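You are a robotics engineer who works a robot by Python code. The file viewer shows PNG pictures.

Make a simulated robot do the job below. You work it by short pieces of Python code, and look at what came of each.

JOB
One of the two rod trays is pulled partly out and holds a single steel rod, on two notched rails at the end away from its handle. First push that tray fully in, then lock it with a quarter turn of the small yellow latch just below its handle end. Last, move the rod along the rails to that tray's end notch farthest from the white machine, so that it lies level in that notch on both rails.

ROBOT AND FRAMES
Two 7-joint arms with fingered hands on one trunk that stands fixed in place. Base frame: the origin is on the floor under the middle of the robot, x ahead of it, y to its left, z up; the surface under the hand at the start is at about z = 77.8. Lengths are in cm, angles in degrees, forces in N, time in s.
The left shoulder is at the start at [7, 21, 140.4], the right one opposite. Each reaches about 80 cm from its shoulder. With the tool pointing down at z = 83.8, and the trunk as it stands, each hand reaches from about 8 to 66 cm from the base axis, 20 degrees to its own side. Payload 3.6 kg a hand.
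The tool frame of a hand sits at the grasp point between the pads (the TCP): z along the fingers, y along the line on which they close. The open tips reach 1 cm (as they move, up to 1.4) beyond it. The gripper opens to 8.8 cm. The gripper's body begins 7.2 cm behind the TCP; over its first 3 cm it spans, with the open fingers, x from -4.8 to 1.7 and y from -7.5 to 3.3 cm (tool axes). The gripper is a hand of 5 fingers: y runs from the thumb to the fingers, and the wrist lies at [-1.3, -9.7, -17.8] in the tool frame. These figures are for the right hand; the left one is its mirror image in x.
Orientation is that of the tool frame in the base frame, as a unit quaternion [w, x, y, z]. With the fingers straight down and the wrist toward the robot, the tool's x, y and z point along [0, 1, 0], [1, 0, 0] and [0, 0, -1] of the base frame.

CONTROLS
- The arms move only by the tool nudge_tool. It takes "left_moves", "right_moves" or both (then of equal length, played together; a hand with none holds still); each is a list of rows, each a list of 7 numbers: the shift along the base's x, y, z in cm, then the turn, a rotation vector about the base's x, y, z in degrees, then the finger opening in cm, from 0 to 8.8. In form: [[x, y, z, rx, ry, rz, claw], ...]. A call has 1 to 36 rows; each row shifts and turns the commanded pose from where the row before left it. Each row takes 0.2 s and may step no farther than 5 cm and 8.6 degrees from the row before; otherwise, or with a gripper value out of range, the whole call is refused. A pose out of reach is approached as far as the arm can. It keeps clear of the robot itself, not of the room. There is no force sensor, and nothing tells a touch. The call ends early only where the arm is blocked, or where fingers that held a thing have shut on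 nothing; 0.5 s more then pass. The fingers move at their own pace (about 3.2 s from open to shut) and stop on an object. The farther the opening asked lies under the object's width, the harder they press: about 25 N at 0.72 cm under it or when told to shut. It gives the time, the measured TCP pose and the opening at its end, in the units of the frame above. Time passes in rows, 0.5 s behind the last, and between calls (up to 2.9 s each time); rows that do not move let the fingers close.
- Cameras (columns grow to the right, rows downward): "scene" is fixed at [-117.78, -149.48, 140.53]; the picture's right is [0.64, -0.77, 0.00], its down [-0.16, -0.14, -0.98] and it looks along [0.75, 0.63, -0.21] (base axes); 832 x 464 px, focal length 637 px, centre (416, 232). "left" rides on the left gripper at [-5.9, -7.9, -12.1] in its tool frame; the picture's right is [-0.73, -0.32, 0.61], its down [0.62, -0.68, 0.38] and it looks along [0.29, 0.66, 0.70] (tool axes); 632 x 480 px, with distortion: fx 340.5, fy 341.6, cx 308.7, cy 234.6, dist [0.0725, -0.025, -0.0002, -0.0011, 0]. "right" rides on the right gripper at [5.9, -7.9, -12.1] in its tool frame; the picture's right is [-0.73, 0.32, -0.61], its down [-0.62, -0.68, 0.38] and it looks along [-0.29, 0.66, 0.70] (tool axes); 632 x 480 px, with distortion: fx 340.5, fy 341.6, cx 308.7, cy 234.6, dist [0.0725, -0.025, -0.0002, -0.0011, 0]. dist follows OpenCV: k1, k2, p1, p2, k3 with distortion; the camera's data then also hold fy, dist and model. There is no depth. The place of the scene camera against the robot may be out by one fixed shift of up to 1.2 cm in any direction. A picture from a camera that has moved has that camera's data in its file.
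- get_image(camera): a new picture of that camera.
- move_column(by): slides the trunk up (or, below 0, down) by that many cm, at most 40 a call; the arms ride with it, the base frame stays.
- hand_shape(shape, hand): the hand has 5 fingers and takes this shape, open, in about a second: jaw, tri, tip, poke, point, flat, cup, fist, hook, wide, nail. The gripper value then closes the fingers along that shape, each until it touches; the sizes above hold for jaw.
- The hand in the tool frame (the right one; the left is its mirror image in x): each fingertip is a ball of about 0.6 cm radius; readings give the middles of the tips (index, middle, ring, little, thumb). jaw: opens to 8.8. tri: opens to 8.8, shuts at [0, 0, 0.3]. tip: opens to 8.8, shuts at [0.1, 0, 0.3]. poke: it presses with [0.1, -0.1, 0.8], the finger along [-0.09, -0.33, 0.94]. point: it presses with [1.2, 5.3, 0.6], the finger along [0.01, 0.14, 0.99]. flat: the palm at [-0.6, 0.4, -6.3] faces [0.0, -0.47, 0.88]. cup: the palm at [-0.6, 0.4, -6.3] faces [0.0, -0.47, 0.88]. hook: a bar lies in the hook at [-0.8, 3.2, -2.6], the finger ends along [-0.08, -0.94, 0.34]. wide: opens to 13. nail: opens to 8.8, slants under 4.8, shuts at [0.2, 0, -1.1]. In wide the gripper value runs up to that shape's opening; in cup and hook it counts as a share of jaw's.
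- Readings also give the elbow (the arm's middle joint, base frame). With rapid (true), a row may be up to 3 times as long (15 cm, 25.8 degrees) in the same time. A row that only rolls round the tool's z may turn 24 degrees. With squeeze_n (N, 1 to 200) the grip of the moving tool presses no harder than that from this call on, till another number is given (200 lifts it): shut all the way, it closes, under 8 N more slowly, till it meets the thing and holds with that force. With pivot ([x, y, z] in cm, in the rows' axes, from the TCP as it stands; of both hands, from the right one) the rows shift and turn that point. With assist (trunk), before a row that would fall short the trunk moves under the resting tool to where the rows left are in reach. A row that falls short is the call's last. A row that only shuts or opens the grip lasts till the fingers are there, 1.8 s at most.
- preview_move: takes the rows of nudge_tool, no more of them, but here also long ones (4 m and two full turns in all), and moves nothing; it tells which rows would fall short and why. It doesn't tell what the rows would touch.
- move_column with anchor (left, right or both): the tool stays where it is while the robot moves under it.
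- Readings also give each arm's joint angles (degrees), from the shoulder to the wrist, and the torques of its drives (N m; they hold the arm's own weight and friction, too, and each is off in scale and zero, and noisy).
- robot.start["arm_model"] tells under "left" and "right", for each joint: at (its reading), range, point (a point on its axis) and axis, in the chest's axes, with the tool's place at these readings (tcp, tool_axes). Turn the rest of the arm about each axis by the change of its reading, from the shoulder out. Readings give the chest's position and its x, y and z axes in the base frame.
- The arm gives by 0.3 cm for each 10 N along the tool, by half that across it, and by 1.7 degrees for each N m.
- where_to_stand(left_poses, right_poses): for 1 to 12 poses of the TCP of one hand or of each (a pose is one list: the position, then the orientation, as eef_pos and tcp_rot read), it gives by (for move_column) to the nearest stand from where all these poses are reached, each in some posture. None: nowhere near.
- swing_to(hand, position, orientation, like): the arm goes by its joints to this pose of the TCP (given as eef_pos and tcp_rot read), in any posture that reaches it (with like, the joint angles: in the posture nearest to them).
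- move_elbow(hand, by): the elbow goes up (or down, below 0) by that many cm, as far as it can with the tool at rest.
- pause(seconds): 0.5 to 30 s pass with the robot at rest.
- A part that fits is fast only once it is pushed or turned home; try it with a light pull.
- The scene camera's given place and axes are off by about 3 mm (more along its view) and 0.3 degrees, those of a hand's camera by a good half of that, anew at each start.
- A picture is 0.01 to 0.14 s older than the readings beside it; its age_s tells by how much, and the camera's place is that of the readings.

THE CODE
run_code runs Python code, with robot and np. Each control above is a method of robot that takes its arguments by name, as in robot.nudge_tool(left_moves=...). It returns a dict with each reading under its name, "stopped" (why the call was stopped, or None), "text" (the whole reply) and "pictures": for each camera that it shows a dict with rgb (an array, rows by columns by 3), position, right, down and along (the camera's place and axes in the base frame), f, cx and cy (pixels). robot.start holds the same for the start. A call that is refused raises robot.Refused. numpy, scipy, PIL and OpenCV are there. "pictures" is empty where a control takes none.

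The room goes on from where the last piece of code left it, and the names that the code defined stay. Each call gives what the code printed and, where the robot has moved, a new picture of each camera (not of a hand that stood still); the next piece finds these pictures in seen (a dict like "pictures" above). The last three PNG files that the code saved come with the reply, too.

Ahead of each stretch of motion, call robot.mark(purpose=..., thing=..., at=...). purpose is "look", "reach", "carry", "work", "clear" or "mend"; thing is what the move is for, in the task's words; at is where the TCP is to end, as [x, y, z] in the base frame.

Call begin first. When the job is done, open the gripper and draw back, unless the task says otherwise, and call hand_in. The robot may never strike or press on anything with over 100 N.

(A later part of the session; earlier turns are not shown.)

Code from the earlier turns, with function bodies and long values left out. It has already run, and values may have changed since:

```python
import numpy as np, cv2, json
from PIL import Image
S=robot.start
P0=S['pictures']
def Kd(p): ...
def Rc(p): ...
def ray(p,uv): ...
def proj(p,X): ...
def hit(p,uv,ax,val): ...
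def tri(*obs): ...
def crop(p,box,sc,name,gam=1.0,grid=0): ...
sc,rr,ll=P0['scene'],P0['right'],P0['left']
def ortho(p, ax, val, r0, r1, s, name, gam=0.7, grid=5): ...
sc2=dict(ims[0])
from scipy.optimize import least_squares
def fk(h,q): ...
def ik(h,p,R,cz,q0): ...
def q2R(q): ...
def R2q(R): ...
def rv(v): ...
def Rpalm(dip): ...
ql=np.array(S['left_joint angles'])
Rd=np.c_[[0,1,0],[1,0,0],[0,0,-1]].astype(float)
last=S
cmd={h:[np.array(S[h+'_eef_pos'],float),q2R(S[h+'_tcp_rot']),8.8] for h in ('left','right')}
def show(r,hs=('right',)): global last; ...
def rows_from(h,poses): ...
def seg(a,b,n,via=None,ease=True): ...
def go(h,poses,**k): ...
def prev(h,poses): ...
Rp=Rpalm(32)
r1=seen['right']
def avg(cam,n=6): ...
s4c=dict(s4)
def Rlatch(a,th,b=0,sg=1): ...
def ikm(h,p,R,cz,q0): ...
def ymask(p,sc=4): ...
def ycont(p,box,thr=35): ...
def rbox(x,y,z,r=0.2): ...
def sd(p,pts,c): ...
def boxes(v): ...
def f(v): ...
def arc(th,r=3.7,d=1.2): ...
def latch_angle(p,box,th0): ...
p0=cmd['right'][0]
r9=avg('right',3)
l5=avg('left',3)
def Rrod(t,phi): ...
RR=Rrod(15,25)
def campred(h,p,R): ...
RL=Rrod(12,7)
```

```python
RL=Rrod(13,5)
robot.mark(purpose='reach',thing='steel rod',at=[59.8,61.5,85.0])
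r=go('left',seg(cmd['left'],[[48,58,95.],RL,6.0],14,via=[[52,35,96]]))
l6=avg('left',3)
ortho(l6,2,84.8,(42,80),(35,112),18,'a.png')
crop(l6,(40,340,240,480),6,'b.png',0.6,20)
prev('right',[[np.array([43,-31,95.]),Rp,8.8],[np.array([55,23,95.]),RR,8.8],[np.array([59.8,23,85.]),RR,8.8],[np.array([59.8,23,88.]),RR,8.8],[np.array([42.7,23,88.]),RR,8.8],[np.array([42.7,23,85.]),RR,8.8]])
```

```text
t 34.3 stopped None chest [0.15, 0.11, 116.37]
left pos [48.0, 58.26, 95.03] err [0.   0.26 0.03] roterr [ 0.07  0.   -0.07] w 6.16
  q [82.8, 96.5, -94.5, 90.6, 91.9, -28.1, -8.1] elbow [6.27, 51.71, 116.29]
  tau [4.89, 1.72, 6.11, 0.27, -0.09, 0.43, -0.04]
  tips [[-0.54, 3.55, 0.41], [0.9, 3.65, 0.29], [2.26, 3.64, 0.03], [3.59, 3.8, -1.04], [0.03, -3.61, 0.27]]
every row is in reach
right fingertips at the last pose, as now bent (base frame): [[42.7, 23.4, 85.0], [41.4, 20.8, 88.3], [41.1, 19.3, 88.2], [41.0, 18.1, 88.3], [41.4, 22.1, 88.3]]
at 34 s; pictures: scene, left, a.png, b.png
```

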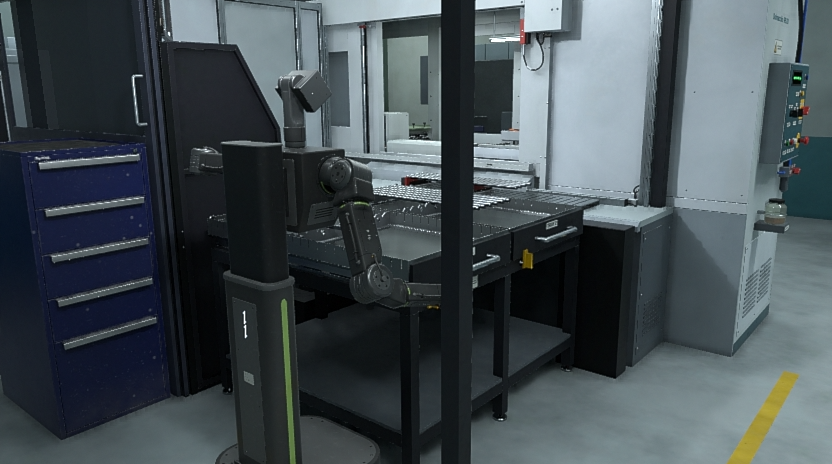

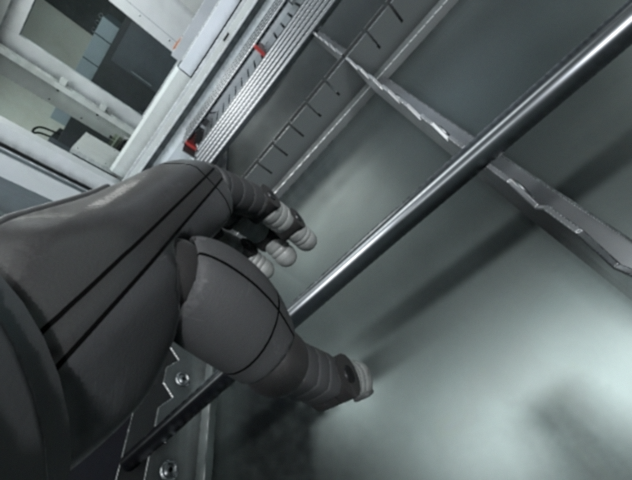

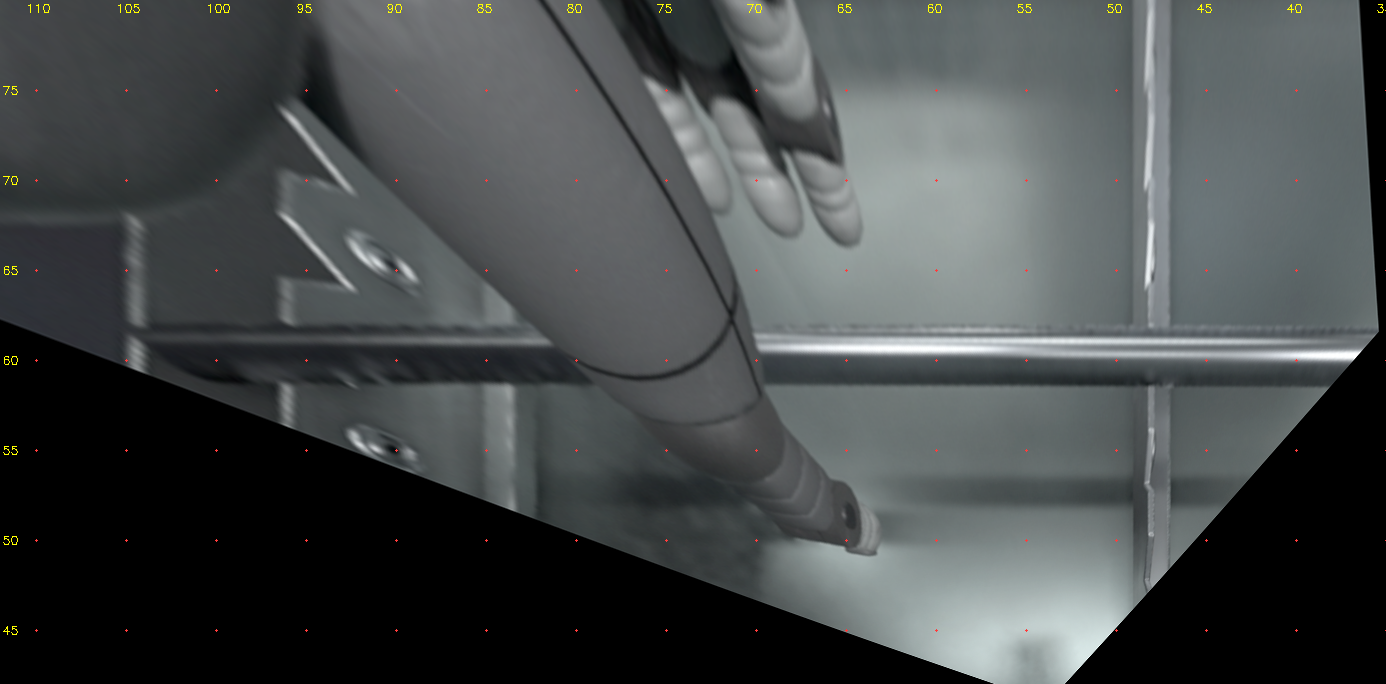

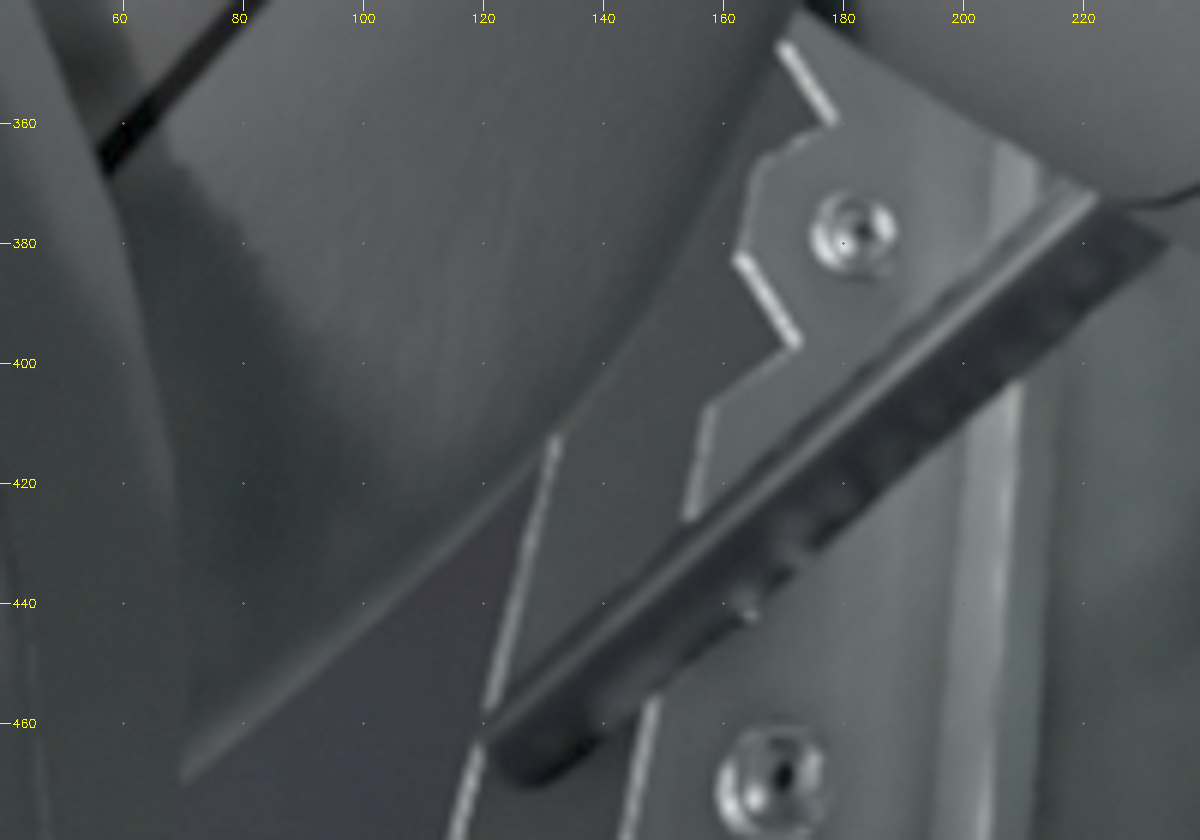

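```python
E=[(ll,84.7,58.73,60.87),(l5,84.7,58.73,61.28),(l6,84.8,58.65,61.85)]
def f(v):
    o=[]
    for p,z,a,b in E:
        c=np.array(p['position'])[[0,2]]
        for x,sg in ((a,1),(b,-1)):
            d=np.array([x,z])-c;d/=np.linalg.norm(d);n=np.array([-d[1],d[0]]);o.append(sg*n@(v[:2]-c)-v[2])
    return o
s=least_squares(f,[59.8,85,1]);print(s.x,s.fun)
a=ortho(l6,1,96,(78,90),(32,102),20,'a.png',0.6,2)
lls=dict(ll);lls['position']=ll['position']+[0,20.1,0]
b=ortho(lls,1,96,(78,90),(32,102),20,'a.png',0.6,2)
c=ortho(lls,1,48.3,(78,90),(32,102),20,'a.png',0.6,2)
ss=dict(sc2);ss['position']=s4c['position']+[0,20.1,0]
d=ortho(ss,1,48.3,(78,90),(32,102),20,'a.png',0.6,2)
r1s=dict(r1);r1s['position']=r1['position']+[0,20.1,0]
e=ortho(r1s,1,48.3,(78,90),(32,102),20,'a.png',0.6,2)
Image.fromarray(np.vstack([a,b,c,d,e])).save('a.png')
crop(l6,(460,130,632,300),7,'b.png',0.8,20)
```

```text
[59.63 85.28  1.03] [-0.02 -0.    0.03 -0.   -0.01  0.  ]
at 34 s; pictures: a.png, b.png
```

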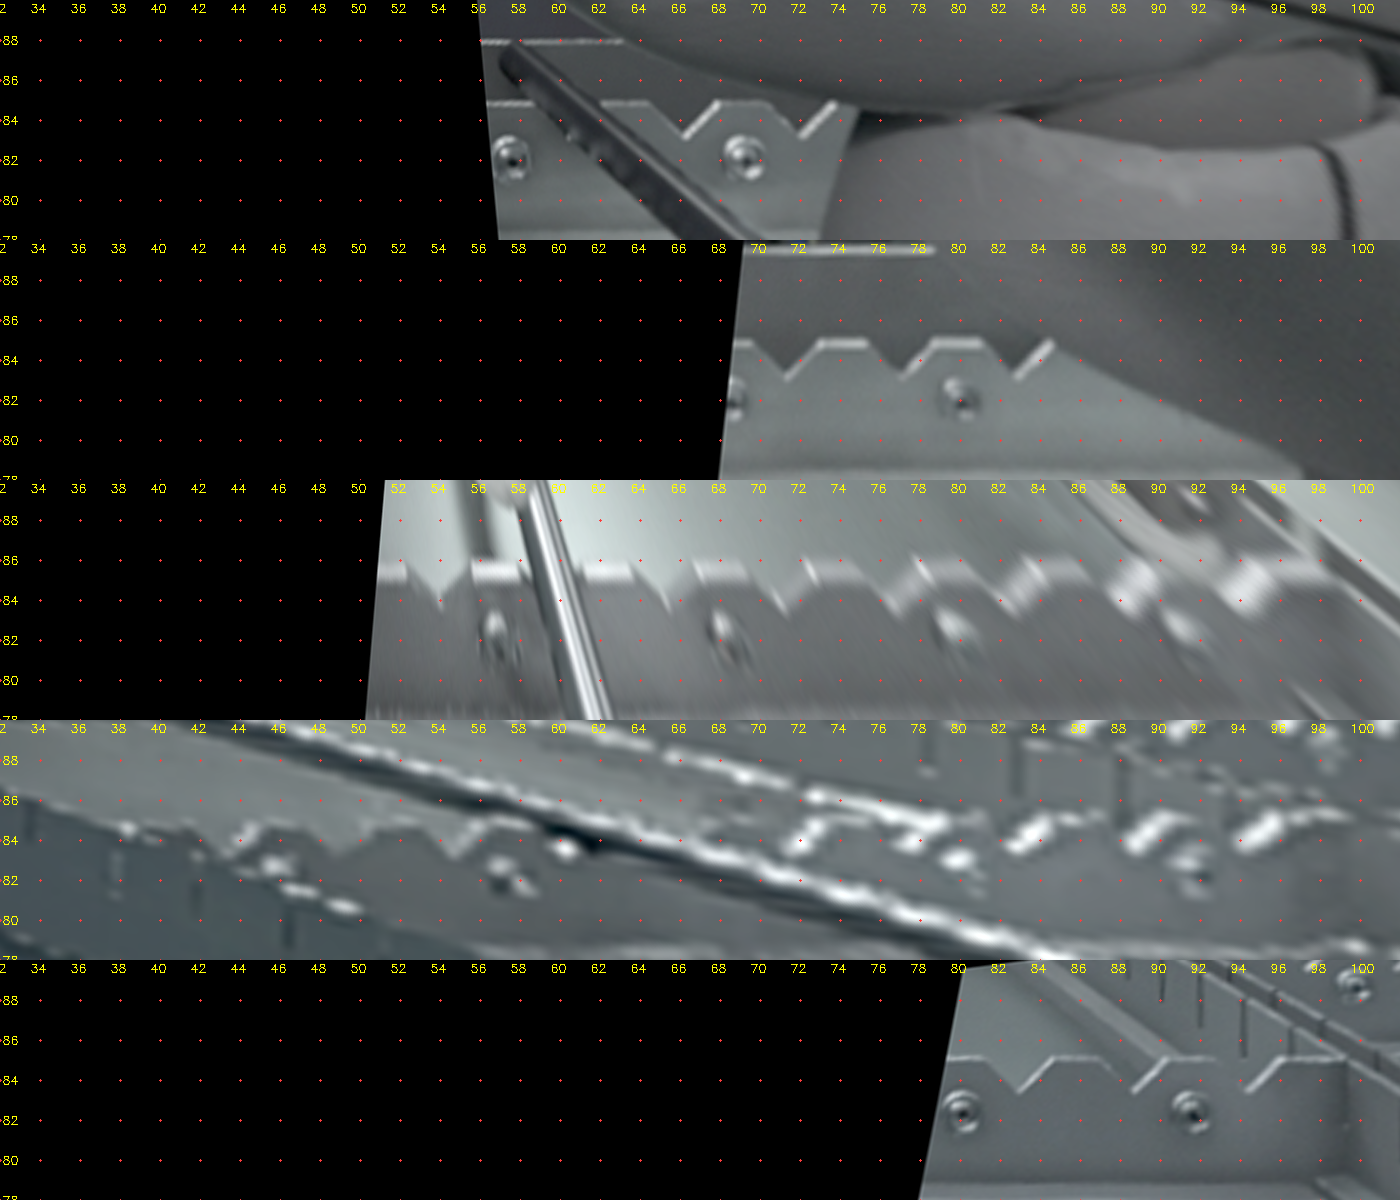

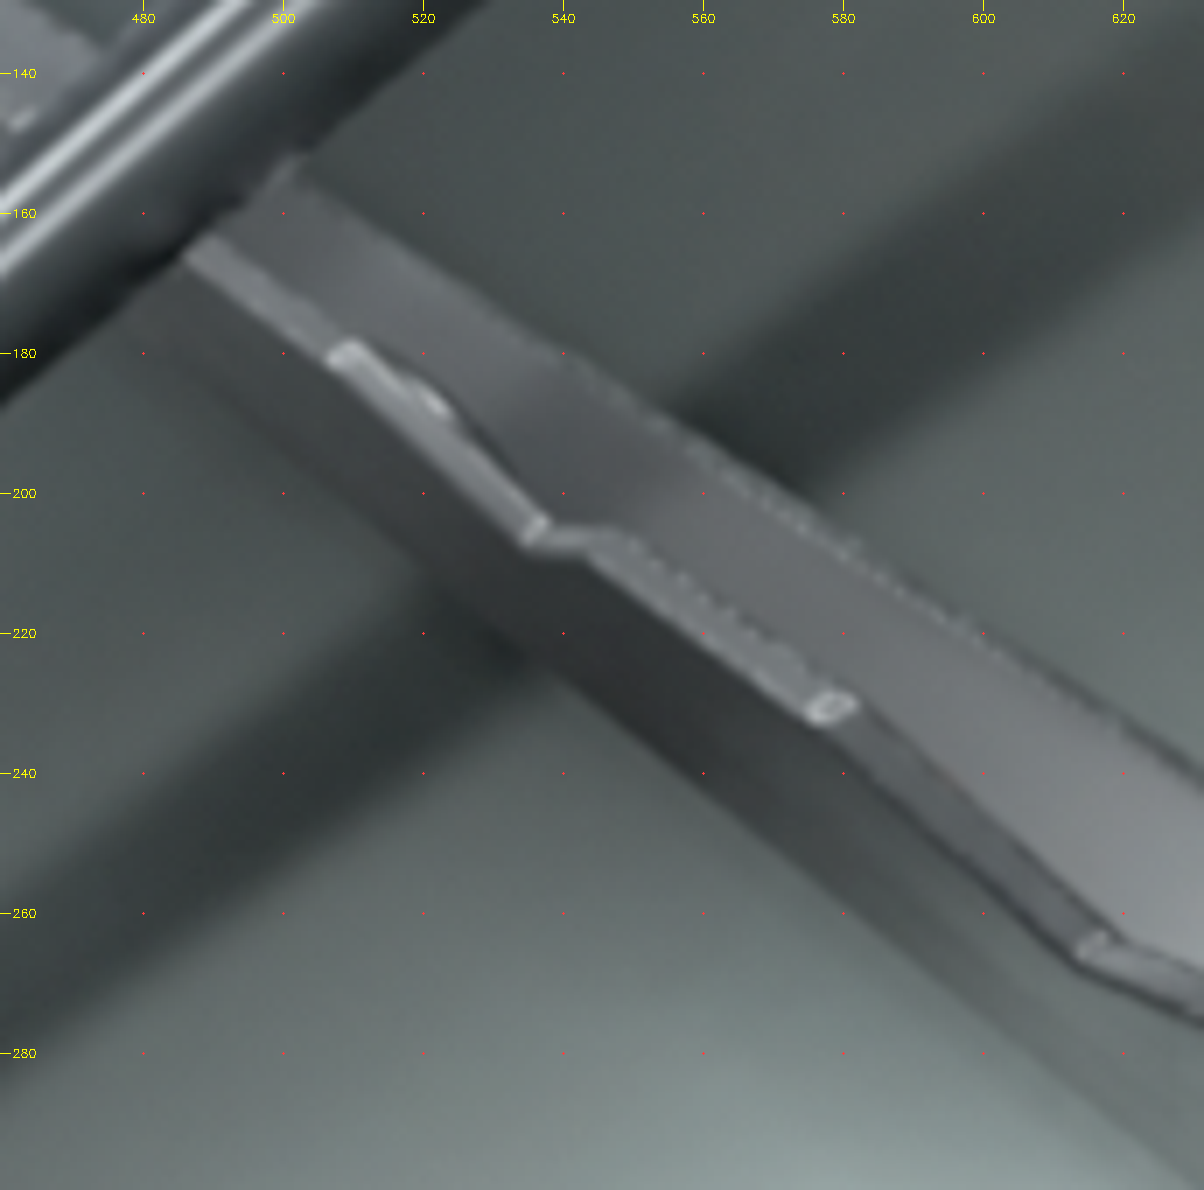

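```python
def go2(L,R,**k):
    r=robot.nudge_tool(left_moves=rows_from('left',L),right_moves=rows_from('right',R),**k);cmd['left']=list(L[-1]);cmd['right']=list(R[-1]);show(r,('left','right'))
    if r['stopped'] or 'short' in r['text']: print(r['text'])
    return r
def prev2(L,R):
    t=robot.preview_move(left_moves=rows_from('left',L),right_moves=rows_from('right',R))['text'];print(t);return t
RR=Rrod(13,20)
GL=np.array([59.65,60.8,85.0]);GR=np.array([59.65,24.3,85.2])
preL=GL-RL[:,2]*4.5;preR=GR-RR[:,2]*4.5
robot.mark(purpose='reach',thing='steel rod',at=[float(x) for x in GR])
Rs=seg(cmd['right'],[preR,RR,5.0],24,via=[[43,-32,102],[46,-28,106],[55,12,102]])
Ls=[list(cmd['left'])]*14+seg(cmd['left'],[preL,RL,5.0],10,via=[[56,60,95]])
print(np.array([p[0] for p in Rs]).T);print(np.linalg.norm(np.array(rows_from('right',Rs))[:,:3],axis=1))
ex=lambda G,R:[[G+d,R,5.0] for d in ([0,0,0],[0,0,3.],[-17.25,0,3],[-17.25,0,0],[-17.25,-1,9])]
t=prev2(Ls+ex(GL,RL),Rs+ex(GR,RR))
```

```text
[[ 43.18  43.18  43.23  43.38  43.63  43.99  44.44  44.99  45.64  46.38  47.21  48.12  49.09  50.12  51.19  52.28  53.39  54.48  55.55  56.56  57.5   58.2   58.58  58.7 ]
 [-28.88 -29.14 -29.44 -29.52 -29.26 -28.61 -27.55 -26.06 -24.14 -21.79 -19.02 -15.88 -12.39  -8.62  -4.63  -0.49   3.7    7.85  11.85  15.57  18.88  21.23  22.41  22.76]
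 [ 72.75  75.48  79.65  84.07  87.89  91.14  93.87  96.11  97.9   99.26 100.23 100.82 101.07 100.99 100.61  99.94  98.99  97.78  96.32  94.62  92.68  90.88  89.72  89.32]]
[0.95 2.74 4.19 4.42 3.83 3.34 2.96 2.75 2.71 2.82 3.04 3.33 3.63 3.91 4.15 4.33 4.44 4.46 4.39 4.22 3.95 3.04 1.7  0.55]
every row is in reach
left fingertips at the last pose, as now bent (base frame): [[45.9, 59.4, 94.5], [45.8, 60.8, 94.7], [45.7, 62.2, 95.1], [45.7, 63.4, 96.4], [38.8, 59.9, 93.0]]
right fingertips at the last pose, as now bent (base frame): [[42.4, 23.7, 94.2], [41.2, 21.3, 97.7], [40.9, 19.8, 97.7], [40.7, 18.7, 97.9], [41.2, 22.7, 97.6]]
at 34 s; pictures: scene
```

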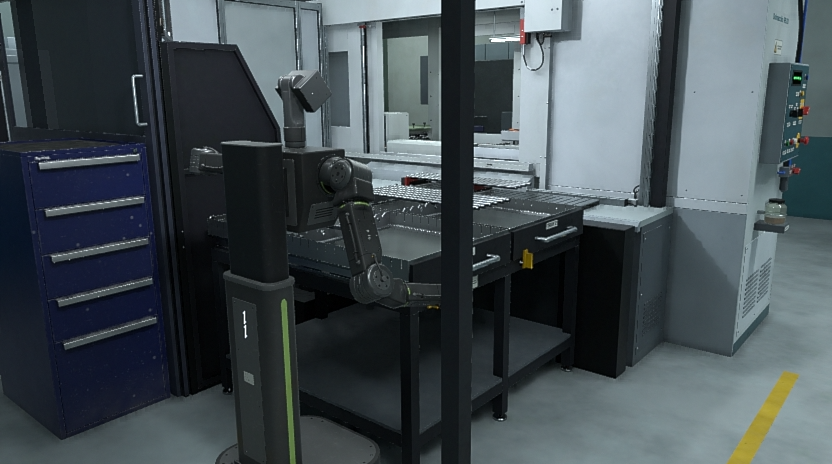

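```python
Rs=seg(cmd['right'],[preR,RR,5.0],24,via=[[47,-33,99],[51,-28,98],[55,12,96]])
PP=np.array([p[0] for p in Rs]);print(PP.T)
t=prev2(Ls+ex(GL,RL),Rs+ex(GR,RR))
assert t.startswith('every row') and PP[PP[:,1]>-25][:,2].min()>89
r=robot.hand_shape(shape='jaw',hand='right')
r=go('right',Rs[:6])
if r['right_elbow'][1]>-44.5 and not r['stopped']:
    r=go2(Ls[6:],Rs[6:])
    l7=avg('left',3);r10=avg('right',3)
    ortho(l7,2,85,(50,70),(40,80),30,'a.png',0.7,1 if 0 else 2);ortho(r10,2,85,(50,70),(12,52),30,'b.png',0.7,2)
```

```text
[[ 43.31  43.67  44.28  45.02  45.76  46.5   47.24  47.99  48.74  49.49  50.24  50.99  51.74  52.49  53.24  53.98  54.72  55.46  56.19  56.91  57.63  58.23  58.58  58.7 ]
 [-28.91 -29.25 -29.67 -29.85 -29.65 -29.03 -27.98 -26.47 -24.52 -22.13 -19.32 -16.13 -12.59  -8.78  -4.75  -0.58   3.65   7.82  11.83  15.57  18.88  21.23  22.41  22.76]
 [ 72.65  75.08  78.75  82.53  85.71  88.35  90.5   92.21  93.53  94.5   95.17  95.57  95.73  95.68  95.45  95.05  94.51  93.84  93.04  92.12  91.09  90.14  89.53  89.32]]
every row is in reach
left fingertips at the last pose, as now bent (base frame): [[45.9, 59.4, 94.5], [45.8, 60.8, 94.7], [45.7, 62.2, 95.1], [45.7, 63.4, 96.4], [38.8, 59.9, 93.0]]
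right fingertips at the last pose, as now bent (base frame): [[42.4, 23.7, 94.2], [41.2, 21.3, 97.7], [40.9, 19.8, 97.7], [40.7, 18.7, 97.9], [41.2, 22.7, 97.6]]
t 38.0 stopped None chest [0.17, 0.09, 116.37]
right pos [46.19, -28.46, 88.44] err [-0.31  0.57  0.09] roterr [-0.01 -0.1  -0.03] w 5.09
  q [-17.4, 40.1, 14.5, 117.5, 67.3, -47.8, 60.7] elbow [2.67, -41.19, 93.24]
  tau [5.66, 8.17, 3.07, 3.46, 0.0, 0.61, -0.18]
  tips [[0.56, 3.12, 0.33], [-0.87, 3.11, 0.32], [-2.25, 3.09, 0.03], [-3.63, 3.28, -1.03], [0.03, -3.11, 0.35]]
t 42.7 stopped None chest [0.3, 0.31, 116.39]
left pos [58.42, 60.4, 89.53] err [-0.22 -0.01  0.16] roterr [ 0.07  0.   -0.07] w 5.21
  q [74.9, 72.4, -92.2, 56.9, 115.5, -25.1, -31.9] elbow [18.42, 49.46, 113.19]
  tau [10.56, 3.44, 4.66, -0.52, 0.02, 0.46, -0.06]
  tips [[-0.53, 3.08, 0.4], [0.82, 3.1, 0.26], [2.31, 3.07, -0.03], [3.63, 3.31, -0.98], [0.04, -3.21, 0.19]]
right pos [58.45, 22.84, 89.53] err [-0.25  0.08  0.21] roterr [-0.13  0.03 -0.32] w 5.1
  q [67.4, -12.3, -84.6, 61.9, 17.5, -60.5, 92.4] elbow [34.22, -11.81, 105.49]
  tau [15.19, -1.95, 3.83, 2.09, -0.59, 0.14, -0.1]
  tips [[0.56, 3.12, 0.33], [-0.87, 3.11, 0.32], [-2.25, 3.09, 0.03], [-3.63, 3.28, -1.03], [0.04, -3.28, 0.3]]
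at 43 s; pictures: scene, right, left, a.png, b.png
```

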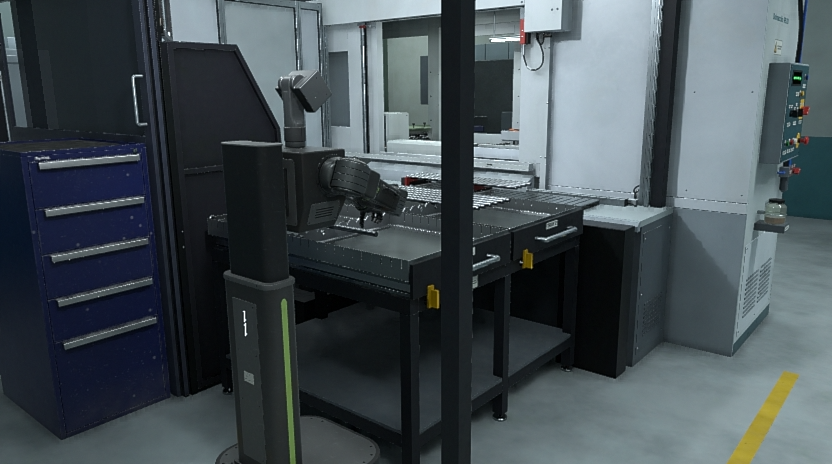

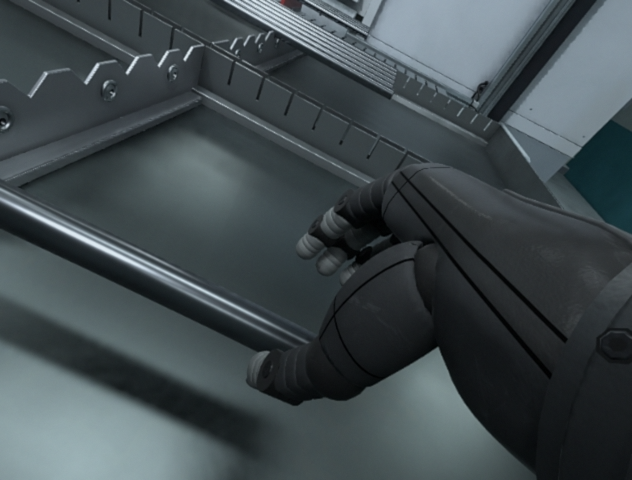

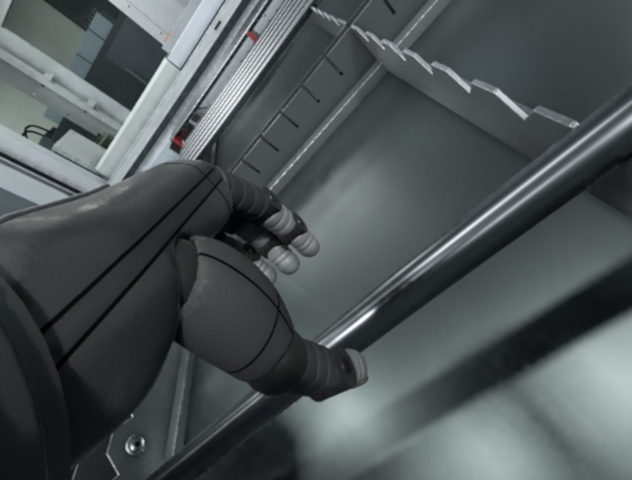

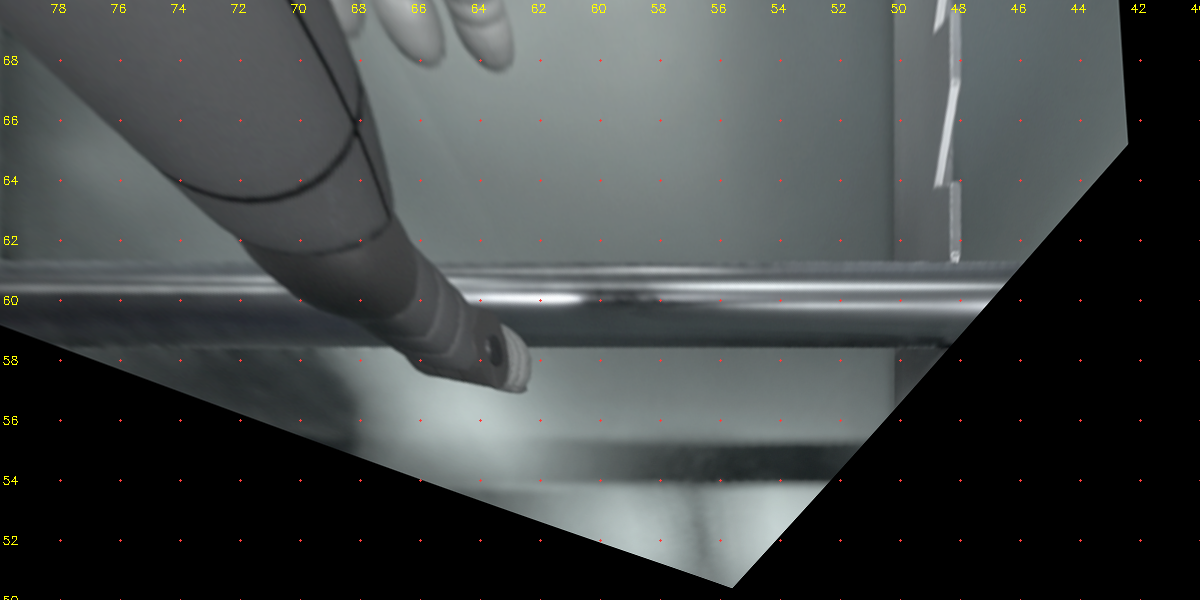

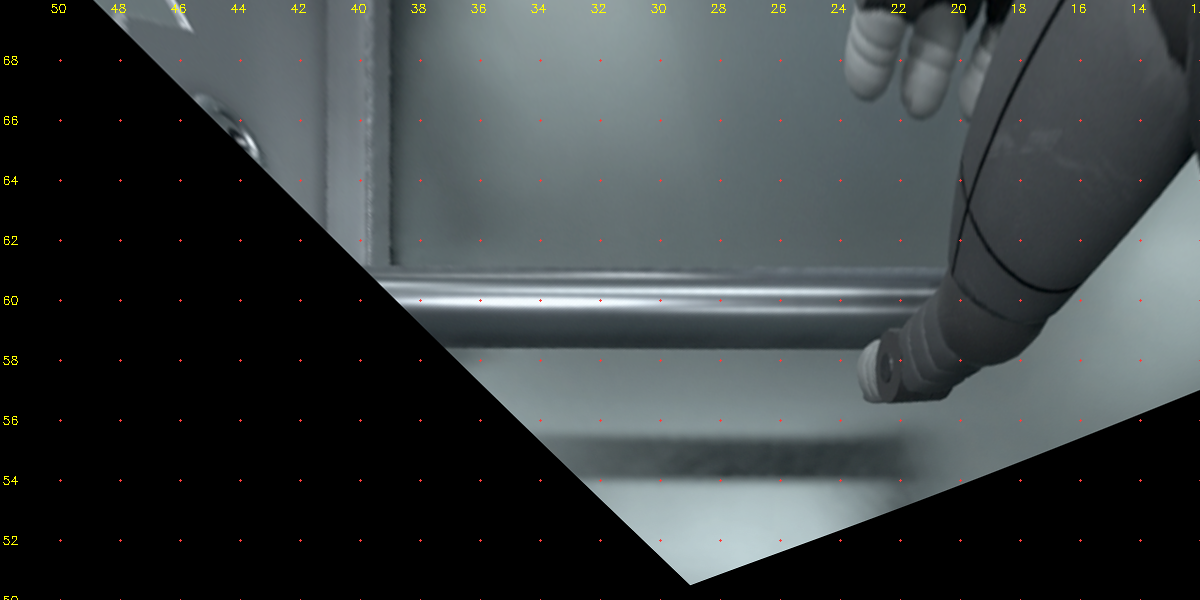

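```python
for h,p,box in (('left',l7,(240,190,400,420)),('right',r10,(220,190,380,420))):
    R=q2R(last[h+'_tcp_rot']);T=np.array(last[h+'_fingertips'])@R.T+last[h+'_eef_pos'];uv=proj(p,T);print(h,uv.tolist())
    crop(p,box,5,h+'.png',0.7,20);a=np.array(Image.open(h+'.png'))
    for X,u in zip(T,uv):
        d=(X-p['position'])@p['along'];cv2.circle(a,(int((u[0]+.5-box[0])*5),int((u[1]+.5-box[1])*5)),int(0.6*341/d*5),(0,255,0),1)
    Image.fromarray(a).save(h+'.png')
E=[(ll,84.7,58.73,60.87),(l5,84.7,58.73,61.28),(l6,84.8,58.65,61.85),(l7,85,58.45,61.27),(r10,85,58.4,61.1)]
s=least_squares(f,[59.8,85,1]);print(s.x,s.fun)
```

```text
left [[317.278872141595, 244.3843546325882], [296.48946252436673, 259.1479968573564], [272.8171163540564, 274.8910626718342], [241.4647900619666, 280.9485640478349], [358.61913718516433, 366.2735122733586]]
right [[306.84285406951676, 246.48913559340454], [326.8846907818371, 263.50361470707145], [349.02188333080437, 277.8449376988169], [382.5719426455546, 284.7872646306823], [262.4845290469141, 372.00143203714765]]
[59.63 85.22  1.05] [-0.05  0.   -0.01  0.02 -0.07  0.04  0.03  0.01  0.09 -0.06]
at 43 s; pictures: left.png, right.png
```

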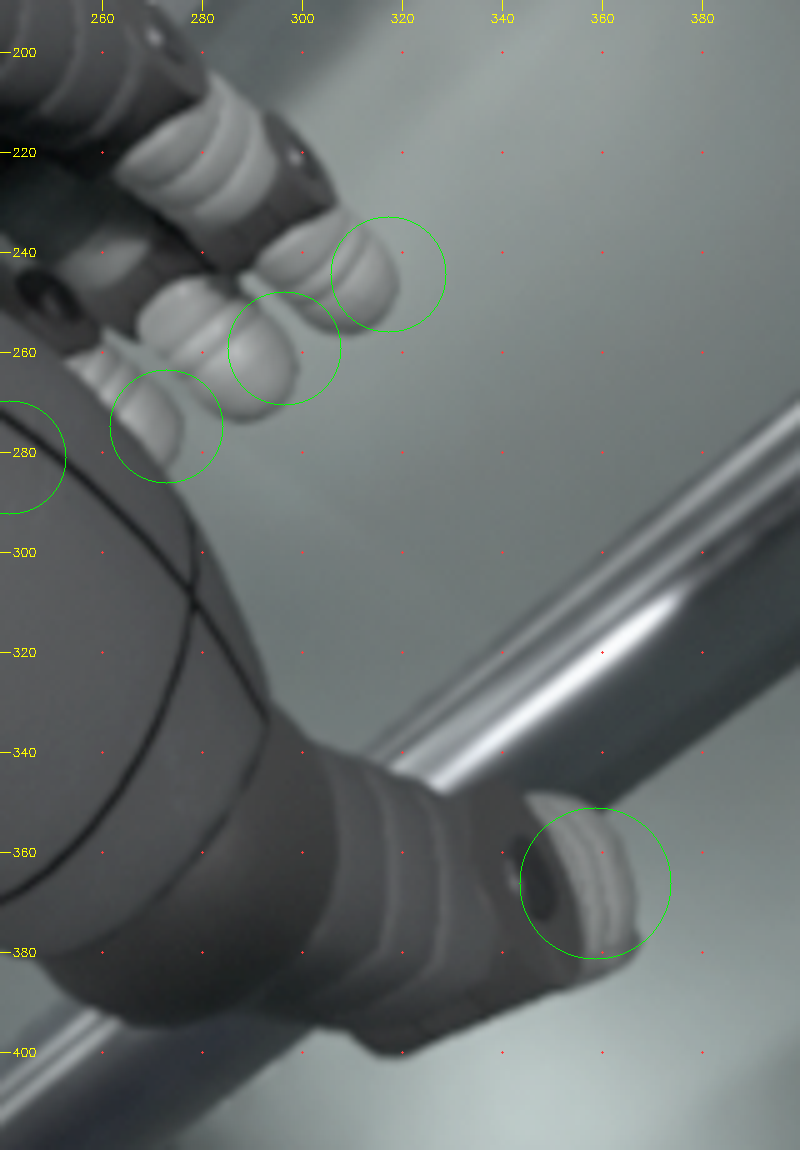

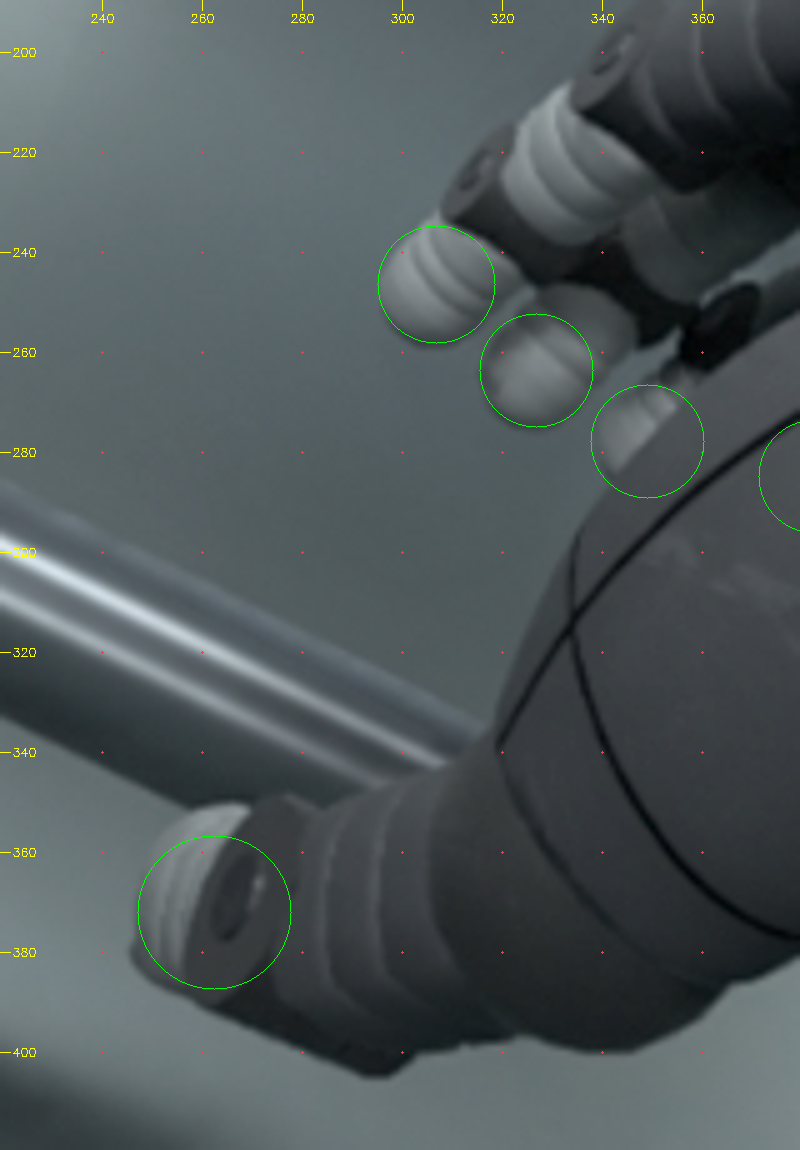

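```python
GL=np.array([59.8,60.8,84.65]);GR=np.array([59.8,24.6,84.9])
Ls=seg(cmd['left'],[GL,RL,4.0],6)+[[GL,RL,0.0]]*2
Rs=seg(cmd['right'],[GR,RR,4.0],6)+[[GR,RR,1.55]]*2
r=go2(Ls,Rs);g0=r
l8=avg('left',3);r11=avg('right',3)
crop(l8,(200,180,440,400),4,'a.png',0.7,20);crop(r11,(180,180,420,400),4,'b.png',0.7,20)
```

```text
t 46.4 stopped None chest [0.42, 0.29, 116.4]
left pos [59.64, 61.08, 84.62] err [-0.16  0.28 -0.03] roterr [ 0.24  0.01 -0.22] w 1.32
  q [64.3, 64.4, -83.7, 44.1, 126.5, -24.4, -47.0] elbow [21.27, 47.37, 109.73]
  tau [11.94, 6.16, 4.38, -0.35, 0.27, 0.24, 0.18]
  tips [[-0.58, 1.14, 0.26], [0.98, 1.35, 0.32], [2.29, 1.45, -0.01], [3.61, 1.06, -0.97], [-0.17, -1.37, 0.23]]
right pos [59.72, 24.84, 85.06] err [-0.08  0.24  0.16] roterr [-0.14 -0.   -0.17] w 2.0
  q [63.9, -20.2, -85.7, 44.3, 14.6, -50.1, 92.0] elbow [32.06, -7.52, 104.4]
  tau [16.12, -3.55, 3.06, 1.31, -0.81, 0.21, -0.04]
  tips [[0.49, 1.4, 0.34], [-0.91, 1.41, 0.29], [-2.35, 1.2, 0.11], [-3.6, 1.46, -1.03], [0.01, -1.56, 0.17]]
at 46 s; pictures: scene, right, left, a.png, b.png
```

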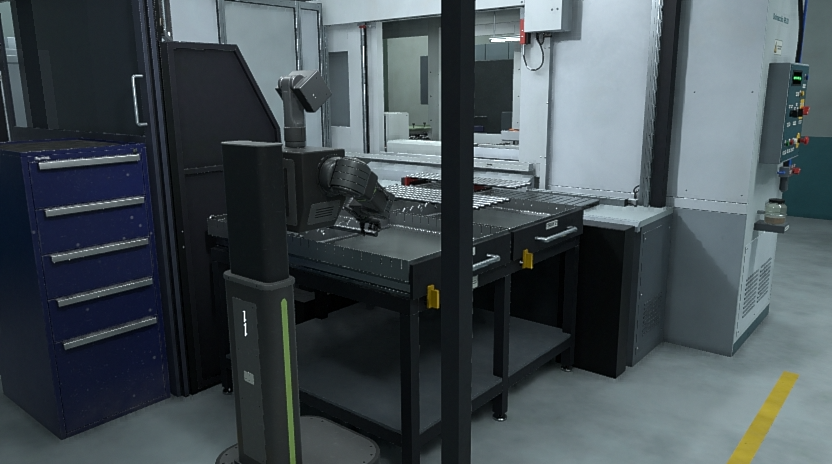

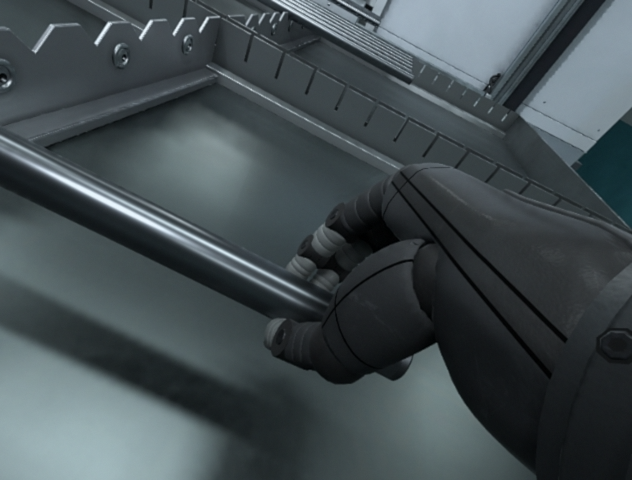

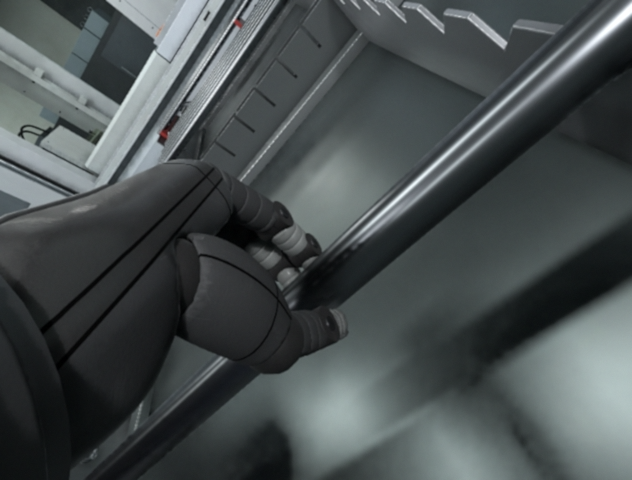

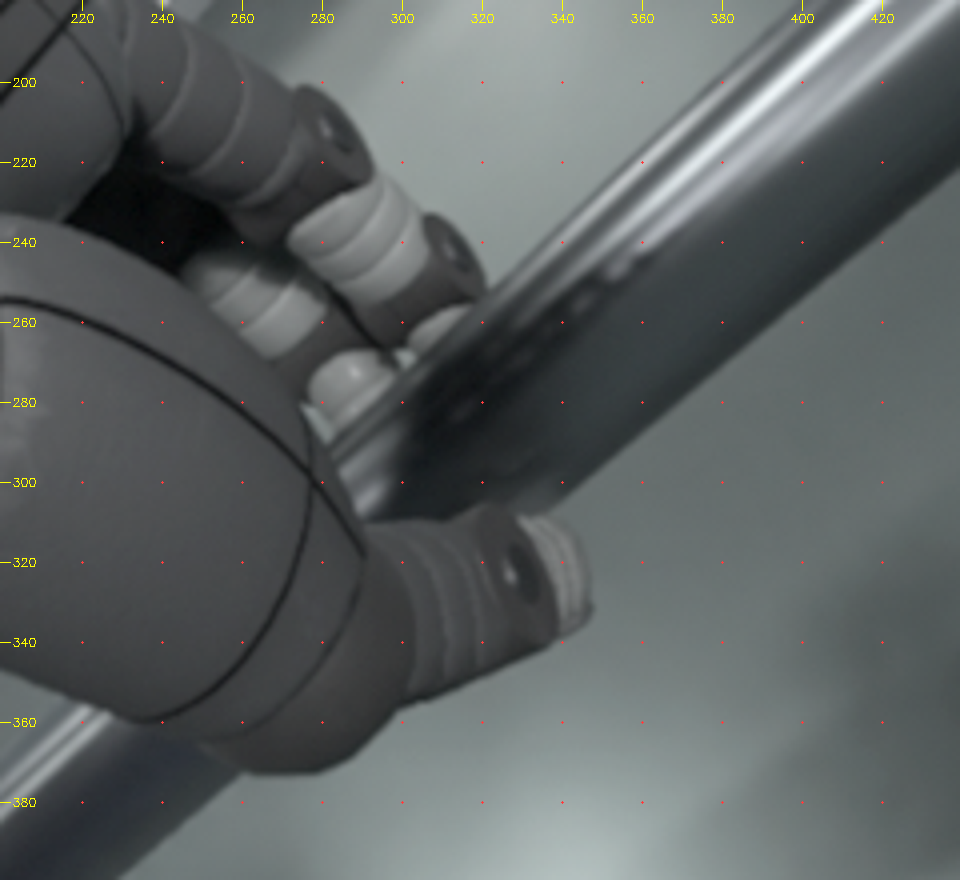

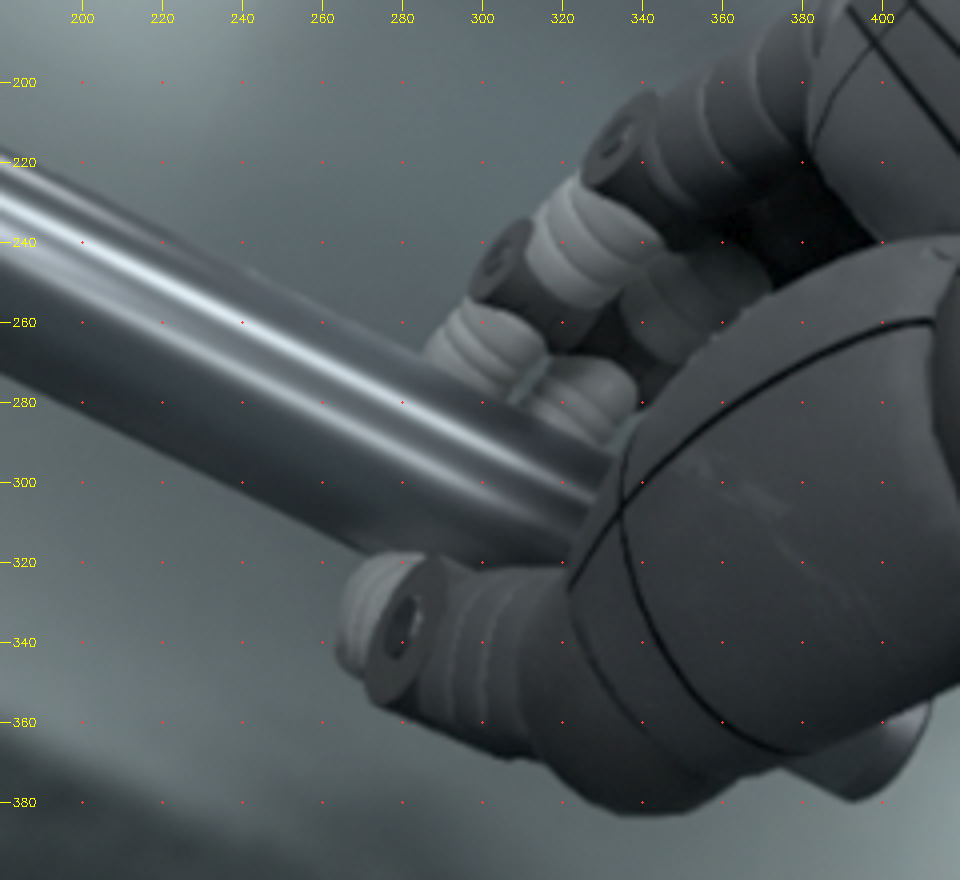

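```python
robot.mark(purpose='carry',thing='steel rod to the end notch farthest from the white machine',at=[42.5,60.8,84.7])
r=go2(seg(cmd['left'],[GL+[0,0,3.3],RL,0.0],6),seg(cmd['right'],[GR+[0,0,3.0],RR,1.55],6))
l9=avg('left',3);r12=avg('right',3)
a=ortho(l8,2,85.1,(54,66),(42,92),26,'a.png',0.7,2);b=ortho(l9,2,88.1,(54,66),(42,92),26,'a.png',0.7,2)
c=ortho(r11,2,85.1,(54,66),(0,50),26,'a.png',0.7,2);d=ortho(r12,2,88.1,(54,66),(0,50),26,'a.png',0.7,2)
Image.fromarray(np.vstack([a,b,c,d])).save('a.png')
crop(avg('scene',3),(280,190,420,270),9,'b.png',0.6,20)
```

```text
t 49.1 stopped None chest [0.69, 0.74, 116.31]
left pos [59.82, 60.81, 88.14] err [0.02 0.01 0.19] roterr [ 0.08  0.17 -0.23] w 1.12
  q [73.8, 68.9, -92.7, 51.7, 120.8, -24.7, -37.4] elbow [20.27, 48.63, 112.61]
  tau [23.33, 6.81, 13.0, -2.81, 0.9, 3.02, 0.12]
  tips [[-0.58, 1.14, 0.26], [1.0, 1.3, 0.32], [2.3, 1.37, 0.01], [3.41, 0.94, -1.09], [-0.16, -1.43, 0.21]]
right pos [59.77, 24.59, 88.09] err [-0.03 -0.01  0.19] roterr [-0.14 -0.   -0.17] w 1.84
  q [66.2, -16.9, -83.5, 53.0, 16.2, -56.1, 90.6] elbow [33.05, -9.29, 104.88]
  tau [15.56, -1.74, 3.29, 1.45, -0.64, -0.15, -0.08]
  tips [[0.49, 1.4, 0.34], [-0.91, 1.41, 0.29], [-2.35, 1.2, 0.11], [-3.6, 1.46, -1.03], [0.0, -1.44, 0.23]]
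at 49 s; pictures: scene, right, left, a.png, b.png
```

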